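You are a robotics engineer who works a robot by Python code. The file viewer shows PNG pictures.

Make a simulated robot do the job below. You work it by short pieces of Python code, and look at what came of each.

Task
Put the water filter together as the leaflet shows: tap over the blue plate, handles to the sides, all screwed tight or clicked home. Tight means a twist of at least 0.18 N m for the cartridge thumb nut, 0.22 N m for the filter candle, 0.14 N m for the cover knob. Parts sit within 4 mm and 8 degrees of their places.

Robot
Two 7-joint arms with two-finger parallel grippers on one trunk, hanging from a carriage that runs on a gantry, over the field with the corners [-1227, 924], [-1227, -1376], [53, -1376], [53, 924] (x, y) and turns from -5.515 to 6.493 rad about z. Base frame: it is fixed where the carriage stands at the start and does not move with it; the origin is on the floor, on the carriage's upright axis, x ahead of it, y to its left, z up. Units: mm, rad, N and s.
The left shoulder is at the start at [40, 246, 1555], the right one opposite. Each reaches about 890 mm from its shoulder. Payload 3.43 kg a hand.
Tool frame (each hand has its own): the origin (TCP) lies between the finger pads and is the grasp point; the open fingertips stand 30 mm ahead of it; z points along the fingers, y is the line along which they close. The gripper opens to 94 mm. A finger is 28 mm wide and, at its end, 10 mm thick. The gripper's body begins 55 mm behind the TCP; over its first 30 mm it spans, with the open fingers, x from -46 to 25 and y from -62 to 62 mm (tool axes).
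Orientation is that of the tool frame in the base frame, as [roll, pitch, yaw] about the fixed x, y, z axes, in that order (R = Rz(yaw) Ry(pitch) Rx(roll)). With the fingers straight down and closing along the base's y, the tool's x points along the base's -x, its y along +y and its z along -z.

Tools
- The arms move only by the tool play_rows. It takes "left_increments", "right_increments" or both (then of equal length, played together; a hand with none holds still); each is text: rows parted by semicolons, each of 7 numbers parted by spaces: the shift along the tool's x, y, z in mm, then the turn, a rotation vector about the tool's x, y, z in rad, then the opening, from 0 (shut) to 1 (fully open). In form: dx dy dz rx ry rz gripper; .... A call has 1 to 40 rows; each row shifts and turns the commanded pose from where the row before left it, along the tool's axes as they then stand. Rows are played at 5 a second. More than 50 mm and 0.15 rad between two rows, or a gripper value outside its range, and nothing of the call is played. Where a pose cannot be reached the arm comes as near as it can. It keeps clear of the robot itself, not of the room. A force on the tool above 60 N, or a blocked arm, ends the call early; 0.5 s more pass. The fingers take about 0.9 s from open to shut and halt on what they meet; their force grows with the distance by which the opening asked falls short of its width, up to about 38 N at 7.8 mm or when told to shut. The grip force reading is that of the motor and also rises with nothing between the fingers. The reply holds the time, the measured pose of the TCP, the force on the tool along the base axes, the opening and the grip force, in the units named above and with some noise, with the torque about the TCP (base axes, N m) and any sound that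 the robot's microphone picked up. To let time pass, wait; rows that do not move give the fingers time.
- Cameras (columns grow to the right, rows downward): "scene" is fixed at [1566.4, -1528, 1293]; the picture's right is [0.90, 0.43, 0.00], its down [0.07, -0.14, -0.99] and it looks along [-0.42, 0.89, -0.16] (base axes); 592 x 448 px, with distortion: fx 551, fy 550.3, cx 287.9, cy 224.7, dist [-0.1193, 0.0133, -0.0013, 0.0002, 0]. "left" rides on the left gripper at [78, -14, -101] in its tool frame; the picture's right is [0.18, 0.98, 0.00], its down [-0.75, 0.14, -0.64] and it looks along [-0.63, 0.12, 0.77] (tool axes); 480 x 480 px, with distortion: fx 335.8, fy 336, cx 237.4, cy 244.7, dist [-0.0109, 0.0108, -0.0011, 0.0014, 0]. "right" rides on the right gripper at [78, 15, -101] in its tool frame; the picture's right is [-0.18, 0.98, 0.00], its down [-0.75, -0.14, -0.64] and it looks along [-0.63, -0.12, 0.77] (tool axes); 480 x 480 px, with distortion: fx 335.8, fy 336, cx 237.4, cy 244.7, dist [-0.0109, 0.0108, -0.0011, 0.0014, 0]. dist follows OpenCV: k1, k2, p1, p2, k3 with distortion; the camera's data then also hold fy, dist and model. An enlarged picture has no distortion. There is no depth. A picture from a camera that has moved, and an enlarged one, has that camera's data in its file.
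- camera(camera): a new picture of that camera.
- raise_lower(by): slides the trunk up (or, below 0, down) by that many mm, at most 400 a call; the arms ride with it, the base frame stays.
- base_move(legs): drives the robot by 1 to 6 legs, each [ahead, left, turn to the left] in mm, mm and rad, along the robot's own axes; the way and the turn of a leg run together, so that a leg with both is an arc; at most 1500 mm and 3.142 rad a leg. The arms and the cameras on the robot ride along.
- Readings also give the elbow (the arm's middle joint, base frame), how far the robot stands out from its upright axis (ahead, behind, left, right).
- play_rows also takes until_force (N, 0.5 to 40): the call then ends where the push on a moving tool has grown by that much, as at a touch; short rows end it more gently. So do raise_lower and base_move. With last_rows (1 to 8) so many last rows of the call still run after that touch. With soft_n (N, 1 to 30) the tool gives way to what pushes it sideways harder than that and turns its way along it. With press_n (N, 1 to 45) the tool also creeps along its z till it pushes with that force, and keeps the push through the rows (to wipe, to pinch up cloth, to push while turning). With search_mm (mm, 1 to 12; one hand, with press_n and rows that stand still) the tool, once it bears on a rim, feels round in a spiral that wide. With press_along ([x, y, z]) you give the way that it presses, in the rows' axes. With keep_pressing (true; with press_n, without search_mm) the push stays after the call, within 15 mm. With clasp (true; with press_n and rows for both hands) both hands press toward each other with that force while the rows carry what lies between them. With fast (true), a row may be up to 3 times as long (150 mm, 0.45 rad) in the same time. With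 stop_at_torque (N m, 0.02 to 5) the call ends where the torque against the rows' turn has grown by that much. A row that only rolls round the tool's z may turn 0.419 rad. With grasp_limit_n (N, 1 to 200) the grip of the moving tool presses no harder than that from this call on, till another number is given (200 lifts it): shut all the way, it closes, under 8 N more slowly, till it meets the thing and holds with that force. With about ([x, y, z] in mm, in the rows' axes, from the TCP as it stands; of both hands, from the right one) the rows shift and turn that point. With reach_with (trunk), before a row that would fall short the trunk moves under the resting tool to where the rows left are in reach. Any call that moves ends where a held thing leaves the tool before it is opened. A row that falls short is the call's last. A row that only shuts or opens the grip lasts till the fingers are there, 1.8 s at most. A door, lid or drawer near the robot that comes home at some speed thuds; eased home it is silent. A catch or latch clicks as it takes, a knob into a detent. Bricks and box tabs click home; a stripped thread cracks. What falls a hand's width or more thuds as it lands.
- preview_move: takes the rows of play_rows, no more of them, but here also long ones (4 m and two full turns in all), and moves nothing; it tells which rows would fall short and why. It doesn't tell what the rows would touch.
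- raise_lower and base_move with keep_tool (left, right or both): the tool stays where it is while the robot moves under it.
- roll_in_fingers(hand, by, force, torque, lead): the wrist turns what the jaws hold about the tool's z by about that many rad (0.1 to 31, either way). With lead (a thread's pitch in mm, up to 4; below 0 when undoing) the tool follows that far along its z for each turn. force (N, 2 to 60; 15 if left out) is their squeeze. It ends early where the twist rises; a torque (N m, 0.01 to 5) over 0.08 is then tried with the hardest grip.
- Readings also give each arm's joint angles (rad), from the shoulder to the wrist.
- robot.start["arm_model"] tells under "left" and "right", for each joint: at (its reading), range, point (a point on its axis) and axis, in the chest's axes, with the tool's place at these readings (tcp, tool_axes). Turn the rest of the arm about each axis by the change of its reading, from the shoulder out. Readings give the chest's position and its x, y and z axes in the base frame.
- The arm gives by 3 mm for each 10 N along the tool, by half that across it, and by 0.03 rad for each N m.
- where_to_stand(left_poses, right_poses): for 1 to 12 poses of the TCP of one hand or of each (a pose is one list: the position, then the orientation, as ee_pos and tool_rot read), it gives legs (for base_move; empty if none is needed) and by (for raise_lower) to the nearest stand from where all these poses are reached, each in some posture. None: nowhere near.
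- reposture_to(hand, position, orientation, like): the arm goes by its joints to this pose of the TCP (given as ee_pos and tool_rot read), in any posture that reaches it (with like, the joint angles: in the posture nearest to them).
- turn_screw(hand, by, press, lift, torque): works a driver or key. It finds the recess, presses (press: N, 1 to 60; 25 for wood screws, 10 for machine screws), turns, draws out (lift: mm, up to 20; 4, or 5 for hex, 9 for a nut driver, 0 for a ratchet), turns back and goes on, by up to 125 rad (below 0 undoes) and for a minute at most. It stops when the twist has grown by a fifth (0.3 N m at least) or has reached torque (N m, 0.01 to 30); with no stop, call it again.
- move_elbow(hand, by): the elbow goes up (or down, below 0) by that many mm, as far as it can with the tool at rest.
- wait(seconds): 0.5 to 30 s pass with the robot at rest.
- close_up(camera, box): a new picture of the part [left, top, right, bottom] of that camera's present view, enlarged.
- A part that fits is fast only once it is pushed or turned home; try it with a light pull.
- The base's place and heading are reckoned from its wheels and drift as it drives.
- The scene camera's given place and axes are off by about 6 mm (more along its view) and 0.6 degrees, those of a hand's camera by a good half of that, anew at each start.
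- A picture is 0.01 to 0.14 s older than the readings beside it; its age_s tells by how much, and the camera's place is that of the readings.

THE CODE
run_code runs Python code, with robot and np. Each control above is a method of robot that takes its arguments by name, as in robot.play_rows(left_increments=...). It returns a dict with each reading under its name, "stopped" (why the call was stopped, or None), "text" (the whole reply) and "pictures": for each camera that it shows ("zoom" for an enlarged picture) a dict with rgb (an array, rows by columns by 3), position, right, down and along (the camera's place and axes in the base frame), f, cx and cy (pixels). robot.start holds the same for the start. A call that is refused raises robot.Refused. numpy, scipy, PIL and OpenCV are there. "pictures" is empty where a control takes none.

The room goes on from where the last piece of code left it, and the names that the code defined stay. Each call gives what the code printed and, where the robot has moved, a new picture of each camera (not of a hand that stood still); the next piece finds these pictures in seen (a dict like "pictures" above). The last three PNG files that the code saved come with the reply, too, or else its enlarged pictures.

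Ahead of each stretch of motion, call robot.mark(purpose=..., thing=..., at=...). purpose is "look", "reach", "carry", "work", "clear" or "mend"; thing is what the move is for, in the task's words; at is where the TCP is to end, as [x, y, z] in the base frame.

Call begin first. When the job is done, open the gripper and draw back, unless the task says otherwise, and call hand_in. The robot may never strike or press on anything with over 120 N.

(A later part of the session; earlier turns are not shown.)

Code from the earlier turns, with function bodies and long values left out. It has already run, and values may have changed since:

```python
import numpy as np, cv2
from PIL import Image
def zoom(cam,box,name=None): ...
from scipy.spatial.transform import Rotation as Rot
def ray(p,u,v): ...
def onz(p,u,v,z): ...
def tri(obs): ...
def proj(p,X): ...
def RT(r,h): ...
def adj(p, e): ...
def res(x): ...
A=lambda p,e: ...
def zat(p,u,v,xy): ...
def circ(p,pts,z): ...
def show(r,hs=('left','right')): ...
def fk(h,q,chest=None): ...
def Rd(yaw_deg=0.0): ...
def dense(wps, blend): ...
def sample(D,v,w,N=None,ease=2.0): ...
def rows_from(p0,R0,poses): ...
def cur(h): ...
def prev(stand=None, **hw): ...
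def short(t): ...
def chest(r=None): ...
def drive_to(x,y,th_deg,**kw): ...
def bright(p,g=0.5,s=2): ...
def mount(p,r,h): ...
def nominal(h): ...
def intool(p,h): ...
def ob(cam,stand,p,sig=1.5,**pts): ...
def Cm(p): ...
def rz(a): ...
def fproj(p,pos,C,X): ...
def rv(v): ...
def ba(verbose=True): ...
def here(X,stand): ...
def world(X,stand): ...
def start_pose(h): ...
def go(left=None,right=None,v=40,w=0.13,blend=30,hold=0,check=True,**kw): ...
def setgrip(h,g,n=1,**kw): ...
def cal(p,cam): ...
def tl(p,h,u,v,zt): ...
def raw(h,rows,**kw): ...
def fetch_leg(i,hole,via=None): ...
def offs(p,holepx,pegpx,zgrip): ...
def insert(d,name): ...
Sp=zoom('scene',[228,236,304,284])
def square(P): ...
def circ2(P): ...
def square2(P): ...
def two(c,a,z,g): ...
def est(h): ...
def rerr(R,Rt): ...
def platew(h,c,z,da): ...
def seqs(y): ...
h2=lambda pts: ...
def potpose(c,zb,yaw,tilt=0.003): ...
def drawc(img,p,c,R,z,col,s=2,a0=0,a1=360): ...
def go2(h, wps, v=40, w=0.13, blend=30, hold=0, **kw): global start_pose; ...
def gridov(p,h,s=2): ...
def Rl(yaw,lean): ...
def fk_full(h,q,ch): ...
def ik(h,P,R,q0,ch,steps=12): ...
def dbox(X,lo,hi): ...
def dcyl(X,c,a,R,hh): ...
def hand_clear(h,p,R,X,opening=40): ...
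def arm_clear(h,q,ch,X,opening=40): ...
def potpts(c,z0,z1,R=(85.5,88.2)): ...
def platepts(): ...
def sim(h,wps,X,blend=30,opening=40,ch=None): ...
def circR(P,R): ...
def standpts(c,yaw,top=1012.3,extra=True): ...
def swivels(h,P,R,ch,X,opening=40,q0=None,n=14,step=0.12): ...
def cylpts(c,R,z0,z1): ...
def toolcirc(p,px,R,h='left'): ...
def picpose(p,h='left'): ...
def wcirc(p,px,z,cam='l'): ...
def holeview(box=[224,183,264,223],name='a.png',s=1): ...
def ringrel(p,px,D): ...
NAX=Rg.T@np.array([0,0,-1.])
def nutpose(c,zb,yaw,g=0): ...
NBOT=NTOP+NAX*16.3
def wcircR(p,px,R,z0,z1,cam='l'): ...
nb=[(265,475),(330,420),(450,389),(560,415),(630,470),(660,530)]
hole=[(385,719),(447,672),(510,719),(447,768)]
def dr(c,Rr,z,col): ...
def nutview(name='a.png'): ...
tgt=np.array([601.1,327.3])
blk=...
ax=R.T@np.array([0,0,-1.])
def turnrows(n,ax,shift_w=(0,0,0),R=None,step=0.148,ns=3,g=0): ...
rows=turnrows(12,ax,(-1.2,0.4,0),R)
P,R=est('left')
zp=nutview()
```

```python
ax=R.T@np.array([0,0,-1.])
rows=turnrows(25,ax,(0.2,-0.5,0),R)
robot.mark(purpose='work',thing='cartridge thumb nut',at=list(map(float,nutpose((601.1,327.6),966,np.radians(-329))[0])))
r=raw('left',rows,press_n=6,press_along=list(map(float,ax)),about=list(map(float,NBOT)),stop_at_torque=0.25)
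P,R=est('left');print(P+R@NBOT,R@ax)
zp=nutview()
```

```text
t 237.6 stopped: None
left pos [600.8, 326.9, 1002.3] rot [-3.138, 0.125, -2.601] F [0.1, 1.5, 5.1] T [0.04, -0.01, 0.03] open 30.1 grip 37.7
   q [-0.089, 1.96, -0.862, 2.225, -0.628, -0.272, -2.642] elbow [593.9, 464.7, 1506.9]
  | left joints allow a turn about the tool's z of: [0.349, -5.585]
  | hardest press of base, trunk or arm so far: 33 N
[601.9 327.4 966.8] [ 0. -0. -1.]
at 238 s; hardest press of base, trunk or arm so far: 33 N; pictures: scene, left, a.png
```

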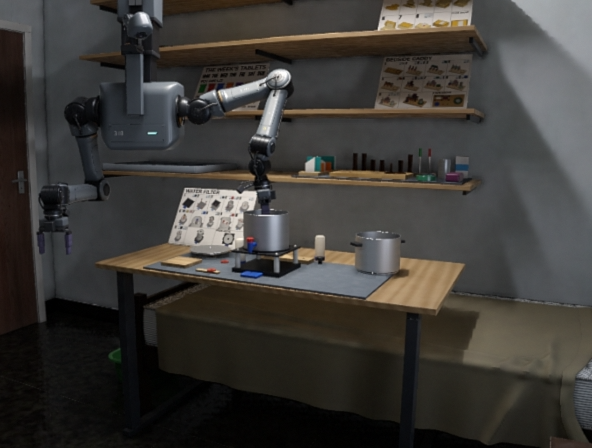

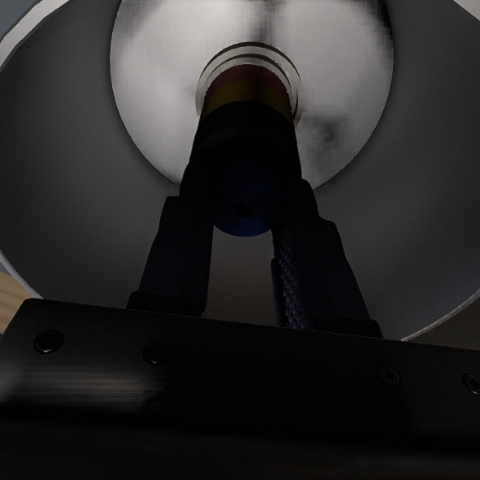

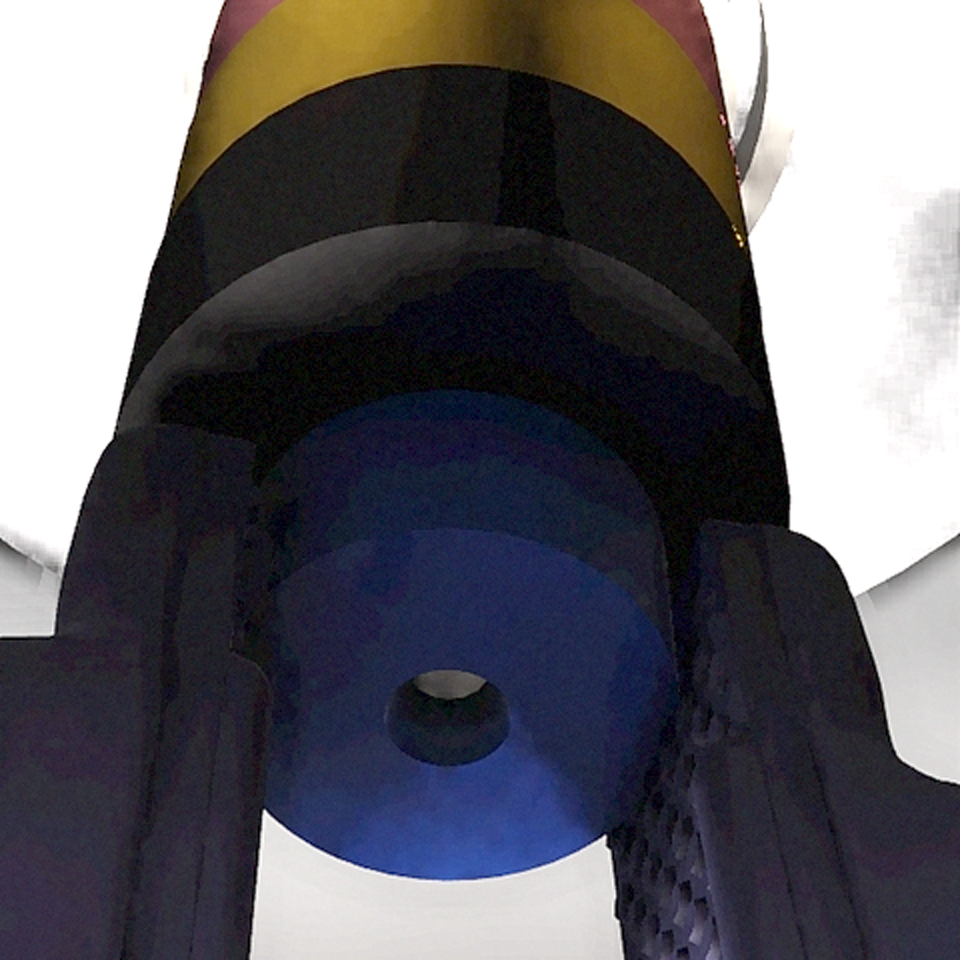

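```python
P,R=est('left')
yaw_now=np.arctan2(*(R[:,1][[0,1]]*[-1,1]));print(np.degrees(yaw_now),np.round(Rd(yaw_now),2),np.round(R,2))
NC=np.array([601.5,327.6])
Ru=Rd(yaw_now);Pu=np.array([*NC,966.8+33.5])
d=R.T@(Pu-P);w_=Rot.from_matrix(R.T@Ru).as_rotvec();print(d,w_)
rows=['0 0 0 0 0 0 0.46','%.3f %.3f %.3f %.4f %.4f %.4f 0.46'%(*d,*w_)]+['0 0 0 0 0 -0.385 0.46']*14
rows=';'.join(rows)
print(robot.preview_move(left_increments=rows)['text'])
```

```text
30.957013492634857 [[-1. -0.  0.]
 [-0.  1.  0.]
 [ 0.  0. -1.]] [[-0.8 -0.5  0.1]
 [-0.5  0.9  0.1]
 [-0.1 -0.  -1. ]]
[-0.9  0.2  1.7] [0.  0.1 0.5]
every row is in reach
at 238 s; hardest press of base, trunk or arm so far: 33 N; pictures: scene
```

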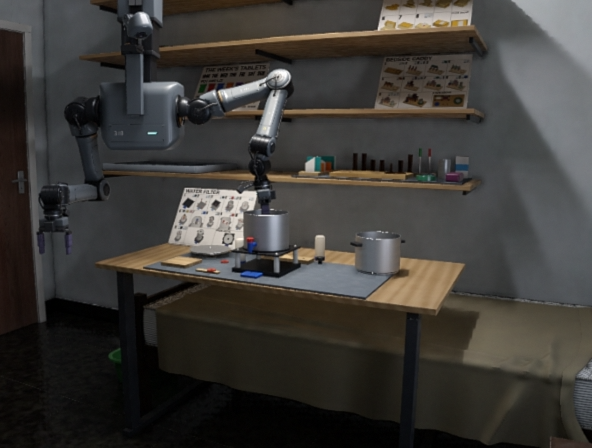

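```python
Ru=Rd(np.degrees(yaw_now))
d=R.T@(Pu-P);w_=Rot.from_matrix(R.T@Ru).as_rotvec();print(d,np.round(w_,3).tolist())
rows=['0 0 0 0 0 0 0.46','%.3f %.3f %.3f %.4f %.4f %.4f 0.46'%(*d,*w_)]+['0 0 0 0 0 -0.385 0.46']*14
rows=';'.join(rows)
t=robot.preview_move(left_increments=rows)['text'];print(t)
if 'every row' in t and np.linalg.norm(w_)<0.15:
    robot.mark(purpose='work',thing='cartridge thumb nut',at=list(map(float,Pu)))
    r=raw('left',rows)
    P,R=est('left');print(P,R[:,2].round(3).tolist());zp=nutview()
```

```text
[-0.9  0.2  1.7] [-0.003, 0.124, 0.0]
every row is in reach
t 241.9 stopped: None
left pos [601.1, 327.9, 998.5] rot [-3.139, 0.0, 2.802] F [-0.4, -0.3, 0.5] T [0.03, 0.02, 0.01] open 42.9 grip 0.1
   q [0.389, 1.894, -1.229, 2.161, -0.717, -0.145, 2.613] elbow [574.7, 511.9, 1481.4]
  | left joints allow a turn about the tool's z of: [5.76, -0.349]
  | hardest press of base, trunk or arm so far: 33 N
[600.3 327.8 998.3] [-0.001, -0.002, -1.0]
at 242 s; hardest press of base, trunk or arm so far: 33 N; pictures: scene, left, a.png
```

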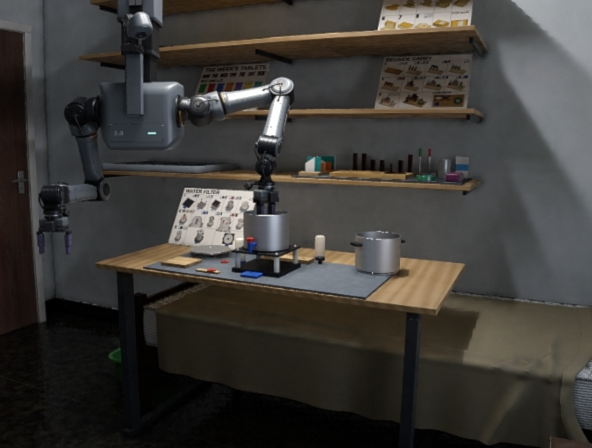

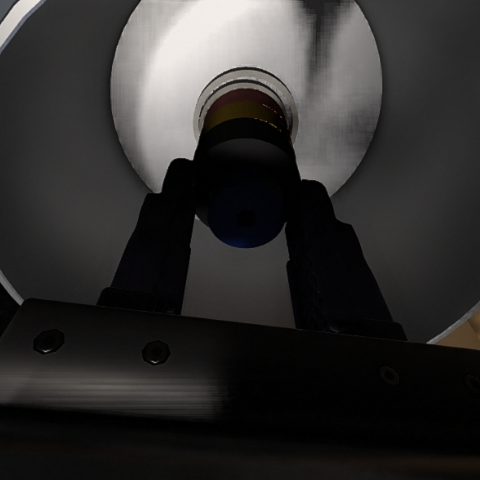

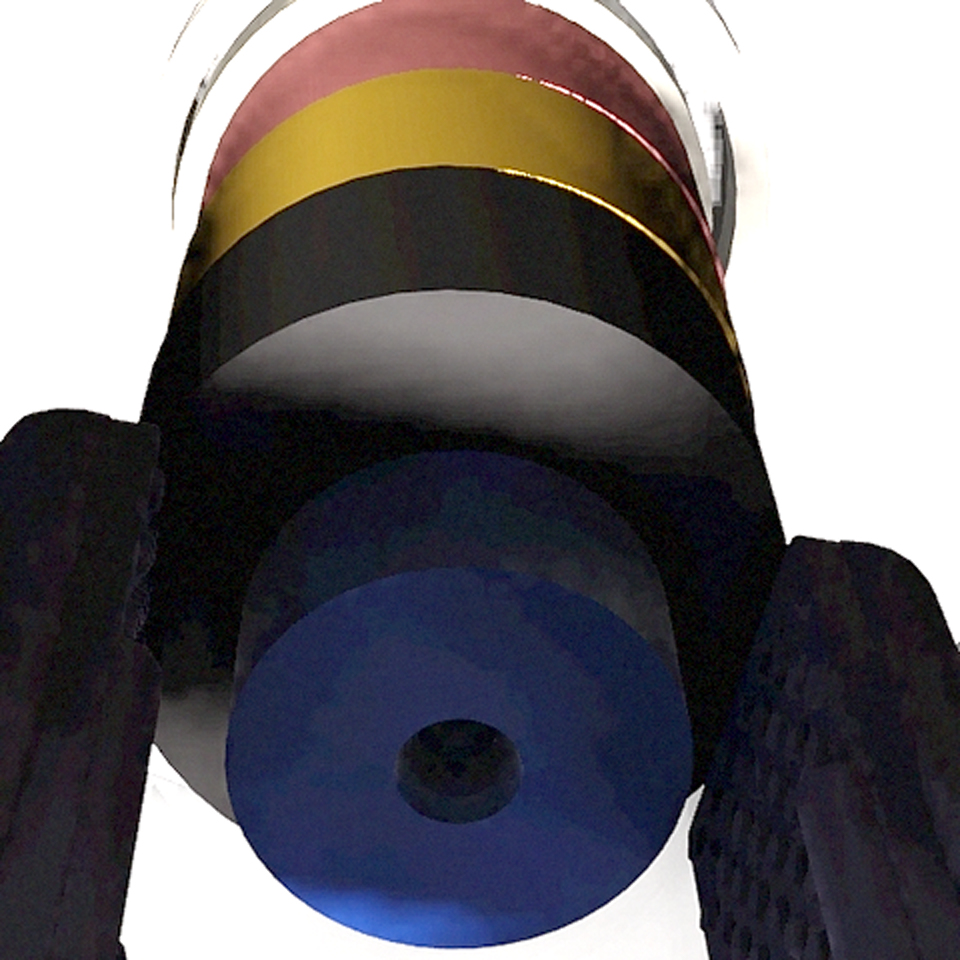

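```python
nt=[(226,760),(250,670),(330,603),(460,566),(570,592),(655,660),(692,760),(660,860),(570,925),(455,948),(340,922),(255,850)]
nb=[(243,600),(290,520),(370,467),(460,449),(560,475),(630,530),(665,595)]
blk=[(205,380),(300,320),(450,289),(580,315),(680,372),(750,450),(157,745),(200,795),(232,822)]
print(picpose(zp)[0])
print('nt',wcircR(zp,h2(nt),16,960,1000),'nb',wcircR(zp,h2(nb),16,950,1000),'blk',wcircR(zp,h2(blk),26,940,990))
print('nt',wcirc(zp,h2(nt),983),'nb',wcirc(zp,h2(nb),966.8),'blk',wcirc(zp,h2(blk),963.4))
print(toolcirc(zp,h2(nt),16))
```

```text
[599.5 327.8 998.1]
nt (array([600.9, 328.4, 982.2]), np.float64(0.344868927482473)) nb (array([600.5, 328.4, 966.8]), np.float64(0.16538193350130115)) blk (array([600.9, 327.7, 961.9]), np.float64(0.14404609661448475))
nt (array([600.3, 328.5]), np.float64(15.891465987822176), np.float64(0.34252955196821944)) nb (array([600.5, 328.4]), np.float64(15.998756149627168), np.float64(0.1653690766036089)) blk (array([600. , 327.8]), np.float64(25.700788201458938), np.float64(0.14238839309782492))
(array([-1.1,  1.1, 15.9]), np.float64(0.34776534513360957))
at 242 s; hardest press of base, trunk or arm so far: 33 N; pictures: none, as the robot has not moved
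```

```python
robot.mark(purpose='work',thing='cartridge thumb nut',at=[600.8,328.2,999.5])
r=raw('left','-0.8 0.8 -2.2 0 0 0 0.40;0 0 0 0 0 0 0',grasp_limit_n=16)
P,R=est('left');print(P)
r=raw('left',';'.join(['0 0 0 0 0 0.39 0']*14),press_n=6,stop_at_torque=0.15)
P,R=est('left');print(P);zp=nutview()
```

```text
t 243.2 stopped: None
left pos [600.6, 328.2, 1000.9] rot [-3.139, -0.001, 2.795] F [-0.5, -0.6, -0.6] T [-0.04, -0.03, -0.03] open 30.7 grip 15.0
   q [0.389, 1.902, -1.225, 2.164, -0.719, -0.138, 2.608] elbow [573.7, 516.0, 1485.9]
  | left joints allow a turn about the tool's z of: [5.76, -0.349]
  | hardest press of base, trunk or arm so far: 33 N
[ 600.2  327.7 1000.5]
t 246.9 stopped: None
left pos [601.7, 328.2, 1000.9] rot [3.14, -0.001, -2.663] F [-1.1, 1.7, 6.0] T [0.03, 0.02, 0.02] open 30.5 grip 14.9
   q [-0.143, 2.011, -0.89, 2.171, -0.475, -0.094, -2.763] elbow [588.1, 456.7, 1522.5]
  | left joints allow a turn about the tool's z of: [0.349, -5.76]
  | hardest press of base, trunk or arm so far: 33 N
[ 602.1  328.  1000.4]
at 247 s; hardest press of base, trunk or arm so far: 33 N; pictures: scene, left, a.png
```

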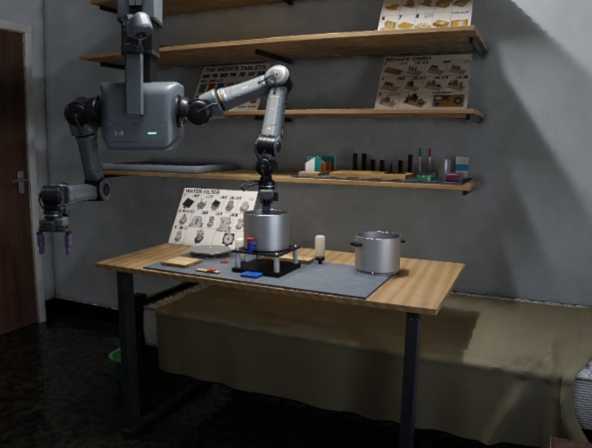

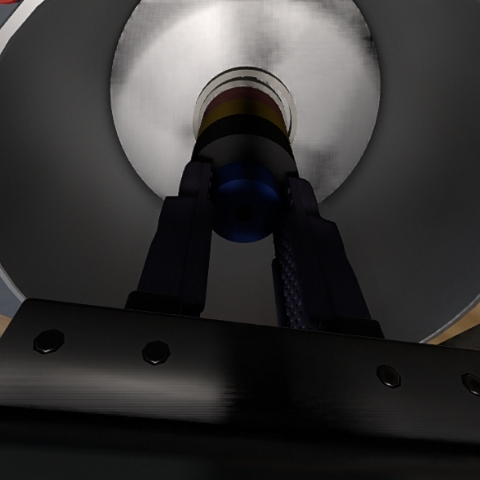

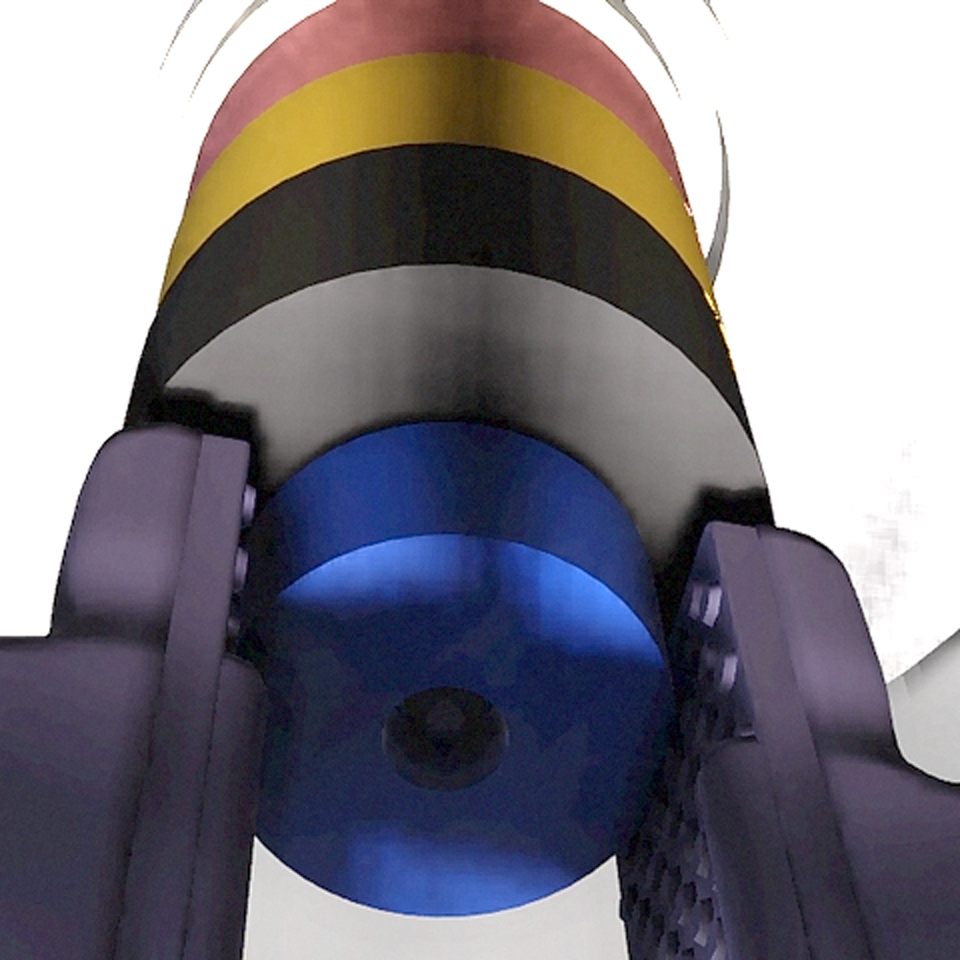

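```python
nb=[(275,500),(310,468),(370,436),(450,421),(540,439),(600,478),(640,530),(658,575)]
nt=[(281,595),(350,553),(450,533),(550,556),(620,606),(662,668),(610,835),(550,892),(445,916),(340,897),(265,845)]
blk=[(165,385),(230,328),(320,285),(450,264),(570,286),(660,335),(730,405),(765,475)]
print(picpose(zp)[0])
print('nt',wcircR(zp,h2(nt),16,960,1000),'nb',wcircR(zp,h2(nb),16,950,1000),'blk',wcircR(zp,h2(blk),26,940,990))
for z in (966.8,965.6,964.5):print('nb',wcirc(zp,h2(nb),z))
for z in (963.4,962):print('blk',wcirc(zp,h2(blk),z))
print(toolcirc(zp,h2(nt),16))
fl=zoom('left',[100,0,390,290],'b.png')
```

```text
[602.5 327.8 999.9]
nt (array([603.6, 328.2, 980. ]), np.float64(0.8352801488580912)) nb (array([602.4, 328.1, 965.6]), np.float64(0.0944733390513921)) blk (array([602.6, 327.4, 963. ]), np.float64(0.0807731427179128))
nb (array([601.8, 327.6]), np.float64(15.852082857814228), np.float64(0.09359994989715581))
nb (array([602.4, 328.1]), np.float64(15.99795507587021), np.float64(0.09446126460414916))
nb (array([602.9, 328.5]), np.float64(16.131671275797057), np.float64(0.09525080309929734))
blk (array([602.4, 327.2]), np.float64(25.931891908125138), np.float64(0.08056155407151167))
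blk (array([603. , 327.7]), np.float64(26.203216504430724), np.float64(0.0814044671667915))
(array([-1.1, -0.2, 19.8]), np.float64(0.8511749923615941))
at 247 s; hardest press of base, trunk or arm so far: 33 N; pictures: b.png
```

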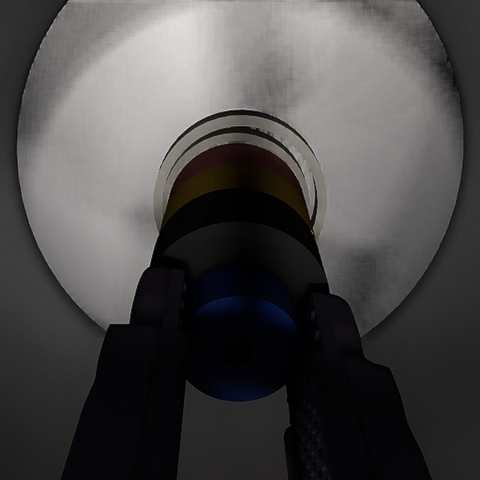

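```python
def back(n=14,step=0.39,g=0.44,dz=-1.8,dxy=(0,0)):
    return raw('left',';'.join(['0 0 0 0 0 0 %g'%g,'%g %g %g 0 0 0 %g'%(*dxy,dz,g)]+['0 0 0 0 0 %g %g'%(-step,g)]*n+['0 0 0 0 0 0 0']))
def back(n=14,step=0.39,g=0.44,dz=-1.8):
    return raw('left',';'.join(['0 0 %g 0 0 0 %g'%(dz*0,g)]+['0 0 %g 0 0 %g %g'%(dz if False else 0,-step,g)]*n+['0 0 %g 0 0 0 %g'%(dz,g*0.85),'0 0 0 0 0 0 0']))
r=back()
P,R=est('left');print(P)
r=raw('left',';'.join(['0 0 0 0 0 0.39 0']*14),press_n=8,stop_at_torque=0.15)
P,R=est('left');print(P);zp=nutview()
```

```text
t 252.4 stopped: None
left pos [601.4, 327.8, 1000.9] rot [-3.134, -0.001, 2.8] F [0.1, 0.0, 0.8] T [0.01, 0.0, 0.02] open 31.0 grip 14.0
   q [0.358, 1.902, -1.206, 2.159, -0.702, -0.131, 2.611] elbow [578.3, 510.1, 1483.8]
  | left joints allow a turn about the tool's z of: [5.76, -0.349]
  | hardest press of base, trunk or arm so far: 33 N
[ 601.4  327.  1000.5]
t 256.0 stopped: None
left pos [600.8, 326.8, 998.8] rot [3.141, 0.003, -2.661] F [0.0, 0.9, 4.4] T [0.0, 0.05, 0.02] open 31.5 grip 13.2
   q [-0.176, 2.016, -0.873, 2.171, -0.457, -0.099, -2.754] elbow [590.3, 449.1, 1520.8]
  | left joints allow a turn about the tool's z of: [0.349, -5.76]
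  | hardest press of base, trunk or arm so far: 33 N
[601.  326.6 998.4]
at 256 s; hardest press of base, trunk or arm so far: 33 N; pictures: scene, a.png
```

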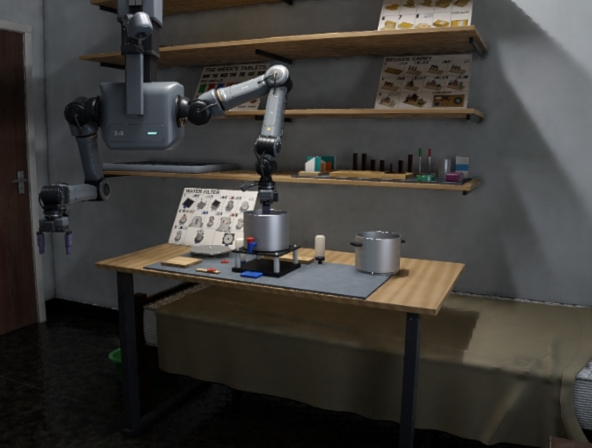

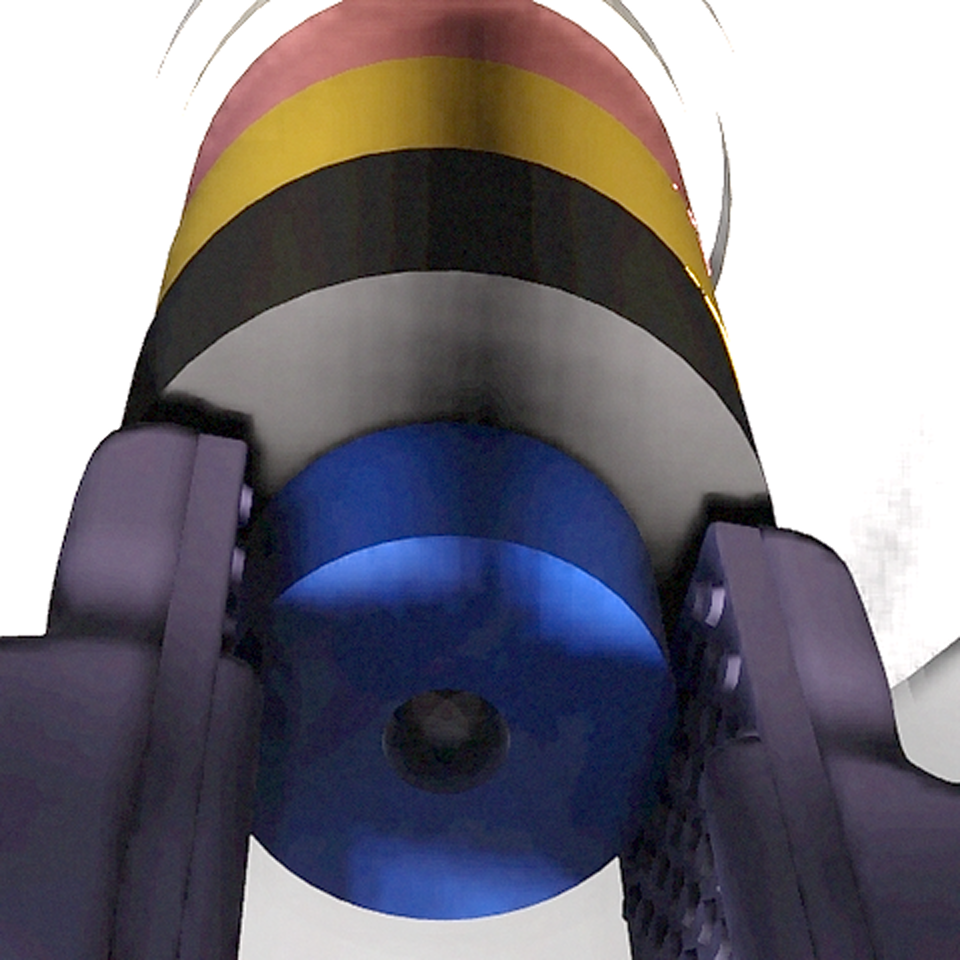

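```python
r=back(dz=-1.2)
P,R=est('left');print(P)
r=raw('left',';'.join(['0 0 0 0 0 0.39 0']*14),press_n=8,stop_at_torque=0.15,grasp_limit_n=18)
P,R=est('left');print(P);zp=nutview()
```

```text
t 260.8 stopped: None
left pos [601.5, 327.1, 997.6] rot [3.141, 0.001, 2.798] F [0.5, 2.1, 1.1] T [0.02, 0.07, 0.02] open 30.6 grip 13.6
   q [0.337, 1.894, -1.189, 2.155, -0.703, -0.141, 2.616] elbow [577.4, 507.9, 1484.6]
  | left joints allow a turn about the tool's z of: [5.76, -0.349]
  | hardest press of base, trunk or arm so far: 33 N
[601.7 326.7 996.8]
t 264.4 stopped: None
left pos [602.9, 326.6, 994.2] rot [3.139, 0.001, -2.662] F [-0.8, 1.2, 8.0] T [0.02, 0.07, 0.02] open 30.3 grip 17.9
   q [-0.194, 2.011, -0.862, 2.162, -0.449, -0.098, -2.758] elbow [592.1, 451.8, 1519.2]
  | left joints allow a turn about the tool's z of: [0.349, -5.76]
  | hardest press of base, trunk or arm so far: 33 N
[602.9 327.  994.6]
at 264 s; hardest press of base, trunk or arm so far: 33 N; pictures: scene, a.png
```

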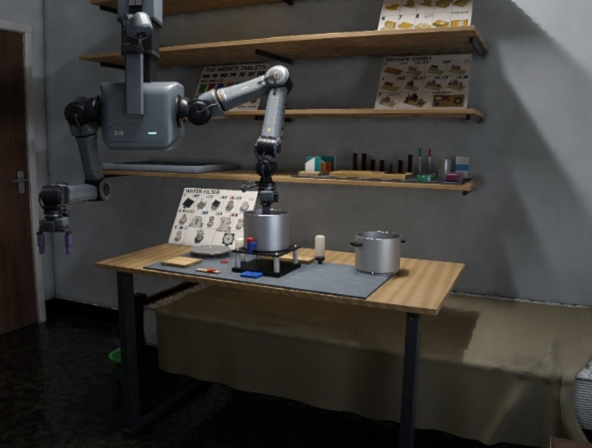

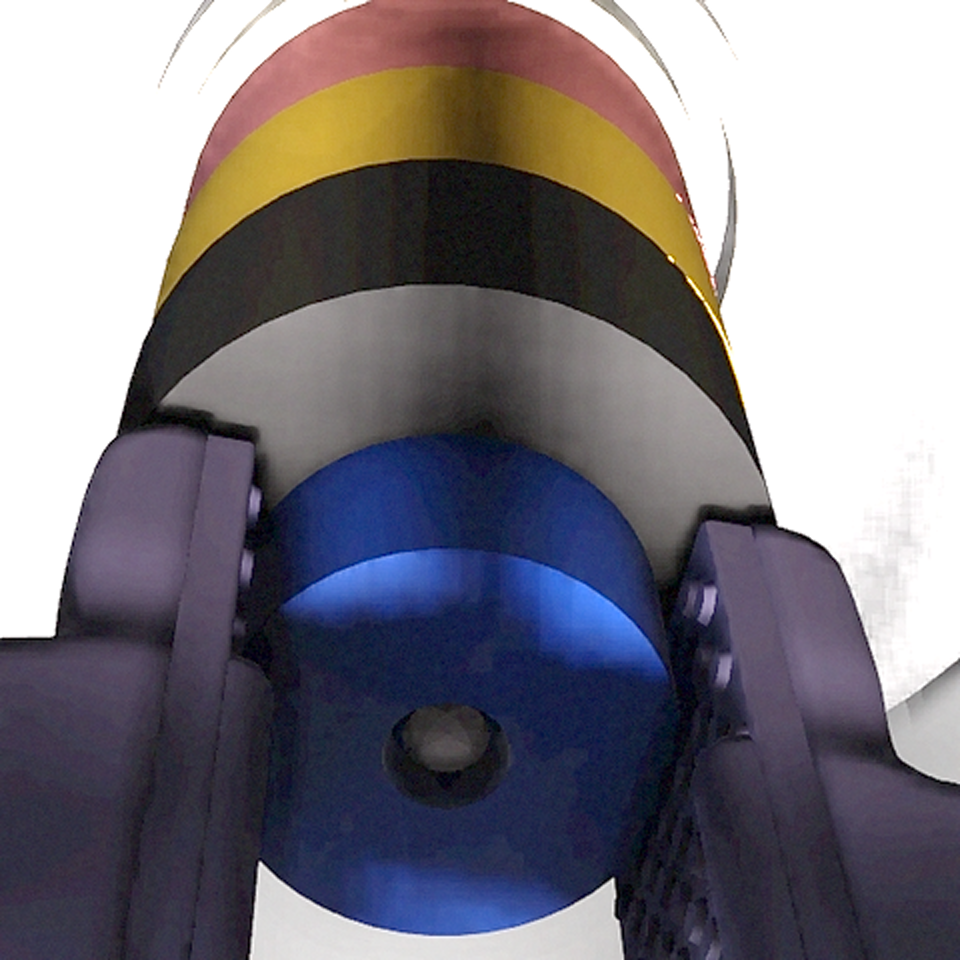

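```python
def back(n=14,step=0.39,g=0.44,rel=2.4,up=3,dxy=(0,0)):
    return raw('left',';'.join(['0 0 %g 0 0 0 0'%(-rel),'0 0 0 0 0 0 %g'%g,'%g %g %g 0 0 0 %g'%(*dxy,-up,g)]+['0 0 0 0 0 %g %g'%(-step,g)]*n+['0 0 0 0 0 0 0']))
dxy=(R.T@np.array([-0.8,0.7,0]))[:2]
r=back(up=3.5,dxy=dxy)
P,R=est('left');print(P)
r=raw('left',';'.join(['0 0 0 0 0 0.26 0']*21),press_n=8,stop_at_torque=0.15)
P,R=est('left');print(P);zp=nutview()
```

```text
t 269.8 stopped: None
left pos [600.4, 326.5, 998.8] rot [-3.14, -0.003, 2.797] F [0.3, 0.3, 0.1] T [-0.01, -0.01, -0.01] open 30.8 grip 18.6
   q [0.337, 1.901, -1.19, 2.161, -0.702, -0.134, 2.615] elbow [579.7, 507.2, 1484.8]
  | left joints allow a turn about the tool's z of: [5.76, -0.349]
  | hardest press of base, trunk or arm so far: 33 N
[600.2 327.1 998.6]
t 275.6 stopped: None
left pos [601.5, 328.5, 997.1] rot [-3.138, 0.002, -2.659] F [0.4, 1.0, 8.0] T [0.13, 0.08, 0.08] open 30.8 grip 18.4
   q [-0.195, 2.023, -0.869, 2.171, -0.438, -0.099, -2.752] elbow [591.4, 447.0, 1521.4]
  | left joints allow a turn about the tool's z of: [0.349, -5.76]
  | hardest press of base, trunk or arm so far: 33 N
[601.8 328.7 997.4]
at 276 s; hardest press of base, trunk or arm so far: 33 N; pictures: scene, a.png
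```

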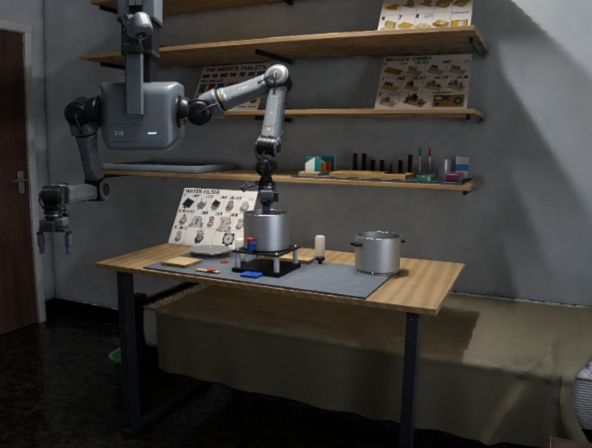

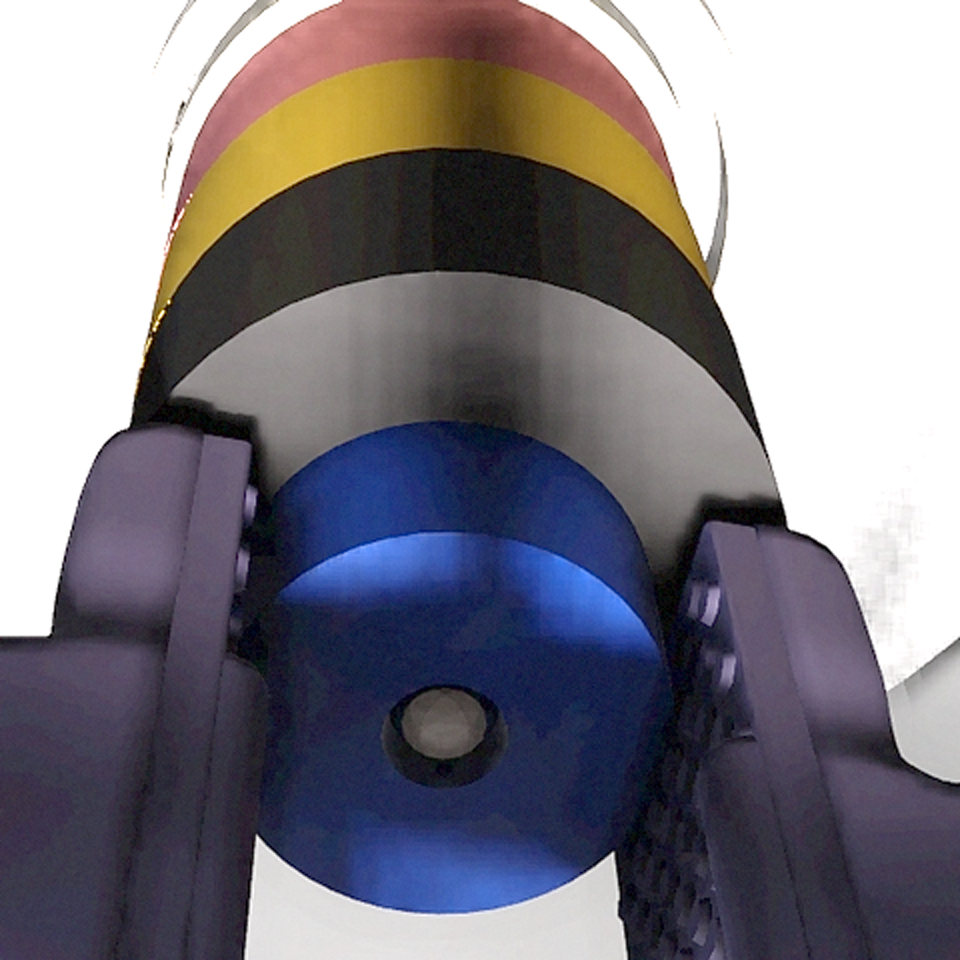

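```python
robot.mark(purpose='work',thing='cartridge thumb nut',at=[601.5,328,998])
r=raw('left',';'.join(['0 0 -2.4 0 0 0 0','0 0 0 0 0 0 0.44','0 0 -1.2 0 0 0 0.44']+['0 0 0 0 0 -0.39 0.44']*7+['0 0 0 0 0 0 0']),grasp_limit_n=200)
P,R=est('left');print(P)
r=raw('left',';'.join(['0 0 0 0 0 0 0']*6+['0 0 0 0 0 0.07 0']*30),press_n=30,stop_at_torque=0.26)
P,R=est('left');print(P);zp=nutview()
```

```text
t 279.3 stopped: None
left pos [600.2, 327.6, 998.6] rot [3.138, 0.002, 0.068] F [0.3, -0.6, -0.5] T [0.0, 0.01, 0.01] open 29.7 grip 38.3
   q [0.108, 1.937, -1.04, 2.168, -0.6, -0.124, -0.079] elbow [583.2, 489.3, 1499.8]
  | left joints allow a turn about the tool's z of: [2.967, -3.142]
  | hardest press of base, trunk or arm so far: 33 N
[600.  327.1 997.9]
t 283.6 stopped: stopped in row 12 (left hand): the torque grew by the amount asked; the commanded pose is now the measured one
left pos [601.2, 328.8, 995.3] rot [3.141, 0.001, -0.296] F [-0.5, -0.1, 2.9] T [-0.01, 0.02, -0.01] open 29.3 grip 38.2
   q [0.073, 1.941, -1.019, 2.164, -0.585, -0.119, -0.44] elbow [583.7, 481.4, 1499.9]
  | left joints allow a turn about the tool's z of: [2.618, -3.491]
  | hardest press of base, trunk or arm so far: 33 N
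  | stopped in row 12 (left hand): the torque grew by the amount asked; the commanded pose is now the measured one
[601.  328.4 995.6]
at 284 s; hardest press of base, trunk or arm so far: 33 N; pictures: scene, left, a.png
```

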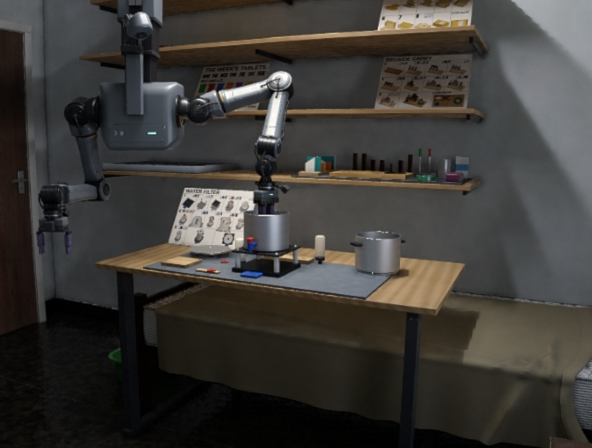

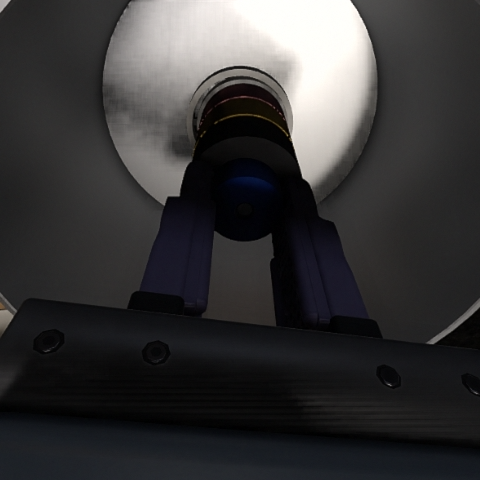

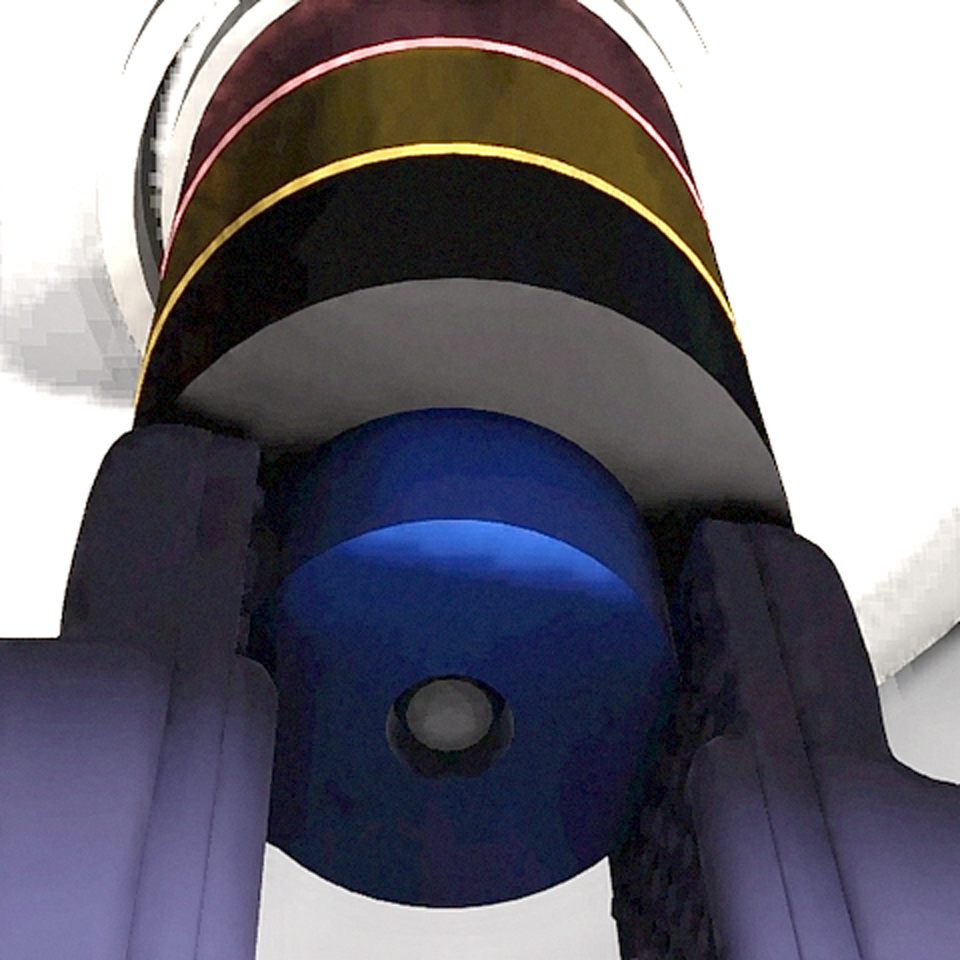

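```python
nt=[(285,578),(340,543),(450,519),(550,541),(620,590),(665,650),(607,855),(540,892),(450,908),(350,890),(270,843)]
nb=[(310,452),(370,422),(450,408),(540,425),(600,465),(640,515)]
blk=[(180,398),(250,338),(340,297),(460,278),(580,300),(680,360),(745,425),(783,500)]
for nm,px,Rr in (('nt',nt,16),('nb',nb,16),('blk',blk,26)):print(nm,toolcirc(zp,h2(px),Rr))
a=np.mean([zoom('left',[255,150,315,210])['rgb'].astype(float) for _ in range(5)],0)
b=np.mean([zoom('left',[170,135,230,195])['rgb'].astype(float) for _ in range(5)],0)
a=np.clip(np.hstack([b,a])/40,0,1)**0.6*255;Image.fromarray(a.astype(np.uint8)).save('a.png')
z=zoom('scene',[228,196,304,284],'b.png')
```

```text
nt (array([ 0.9, -0.2, 18. ]), np.float64(0.23631583063540873))
nb (array([ 0.5,  0.1, 35.1]), np.float64(0.07296440069814736))
blk (array([-0.5,  0.6, 36. ]), np.float64(0.2590734261382899))
at 284 s; hardest press of base, trunk or arm so far: 33 N; pictures: a.png, b.png
```

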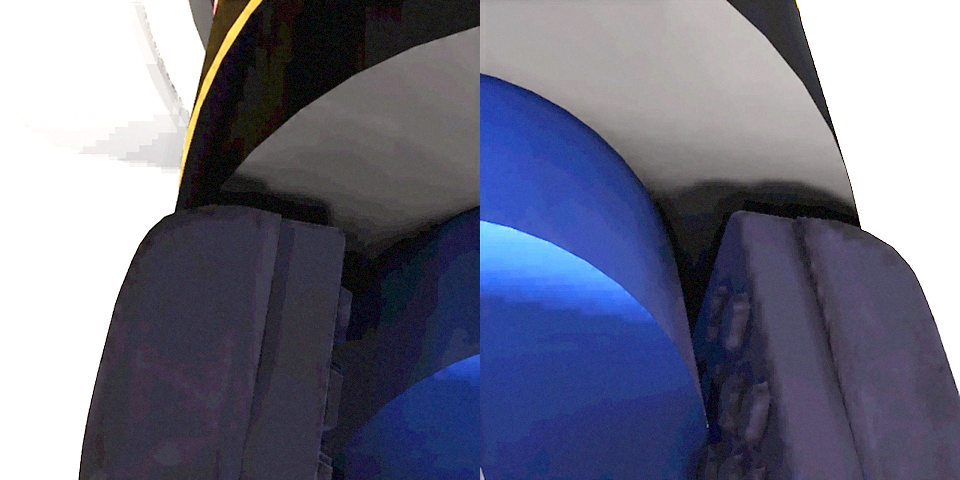

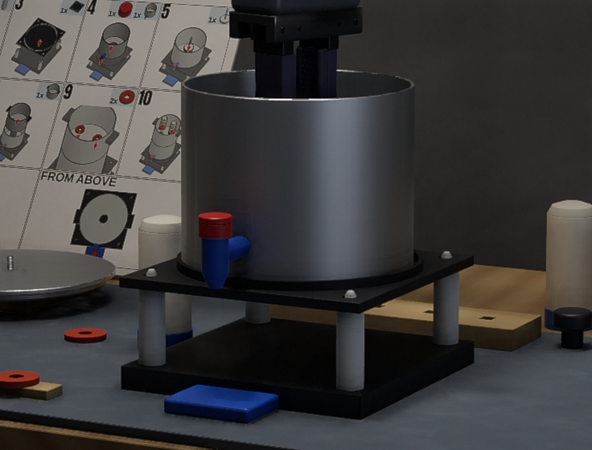

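```python
p=robot.camera(camera='left')['pictures']['left'];Mz0=p
bright(p,0.6,2).save('a.png') if hasattr(bright(p,0.6,2),'save') else Image.fromarray(bright(p,0.6,2)).save('a.png')
z=zoom('scene',[228,236,304,284]);Snow=z
for nm in ['Sp','Sq','Su','Sv','Sw','Sw2','St','Sa','Sb']:
    v=globals()[nm]
    try: print(nm,v['rgb'].shape,round(v['f'],1),round(v['cx'],1),round(v['cy'],1))
    except Exception as e: print(nm,type(v))
print('now',z['rgb'].shape,z['f'],z['cx'],z['cy'])
Image.fromarray(cv2.resize(z['rgb'],None,fx=2,fy=2,interpolation=cv2.INTER_CUBIC)).save('b.png')
print(picpose(p)[0])
```

```text
Sp (450, 592, 3) 4280.5 466.7 -50.0
Sq (450, 592, 3) 4280.5 466.7 4.4
Su (450, 592, 3) 8049.2 30.8 -365.6
Sv (450, 592, 3) 8049.2 909.1 15.3
Sw (450, 592, 3) 4064.4 487.9 -6.9
Sw2 (450, 592, 3) 1639.8 410.0 254.2
St (450, 592, 3) 2740.5 35.2 98.0
Sa (450, 592, 3) 3435.6 1784.5 415.2
Sb (450, 592, 3) 3534.8 475.4 384.2
now (450, 592, 3) 4280.5 466.7 -50.0
[600.8 327.9 995.9]
at 284 s; hardest press of base, trunk or arm so far: 33 N; pictures: a.png, b.png
```

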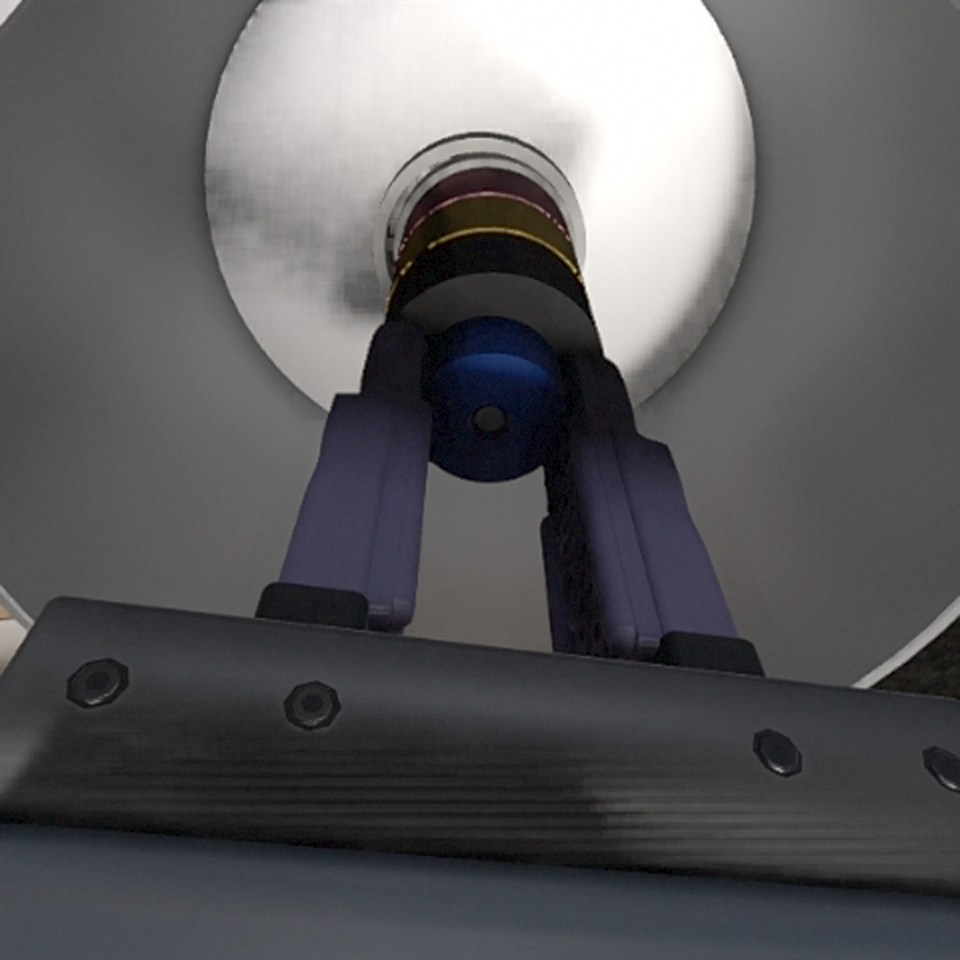

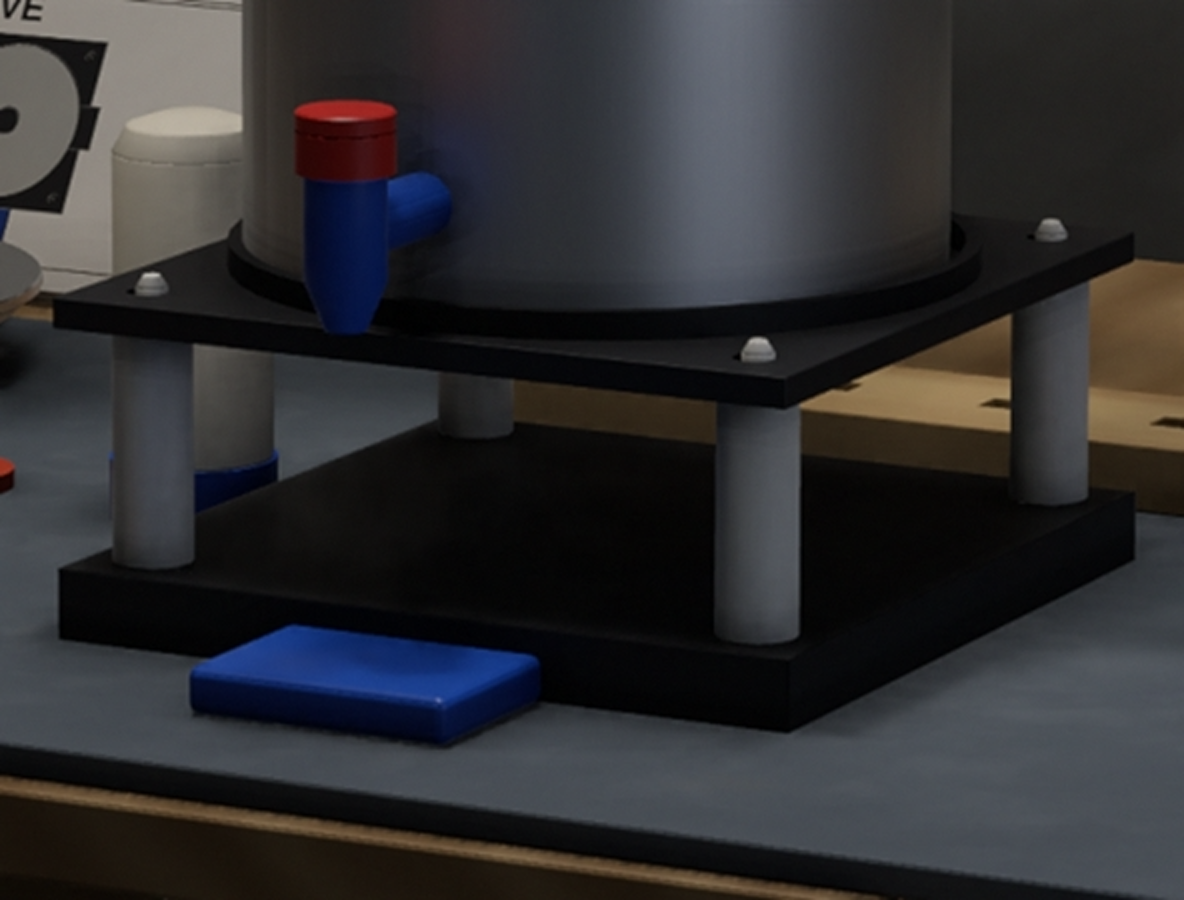

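```python
fl=[(257,0),(222,70),(206,170),(222,275),(270,360),(330,412),(650,397),(715,320),(748,240),(756,165),(745,85),(708,5)]
print('floor',wcircR(p,h2(fl),85.5,850,900))
z2=zoom('left',[180,55,310,185]);Mz1=z2
Image.fromarray(cv2.resize(z2['rgb'],None,fx=2,fy=2,interpolation=cv2.INTER_CUBIC)).save('a.png')
a=np.hstack([Sp['rgb'],Snow['rgb']]);Image.fromarray(a).save('b.png')
```

```text
floor (array([602.3, 329.1, 878.4]), np.float64(0.6325356985390442))
at 284 s; hardest press of base, trunk or arm so far: 33 N; pictures: a.png, b.png
```

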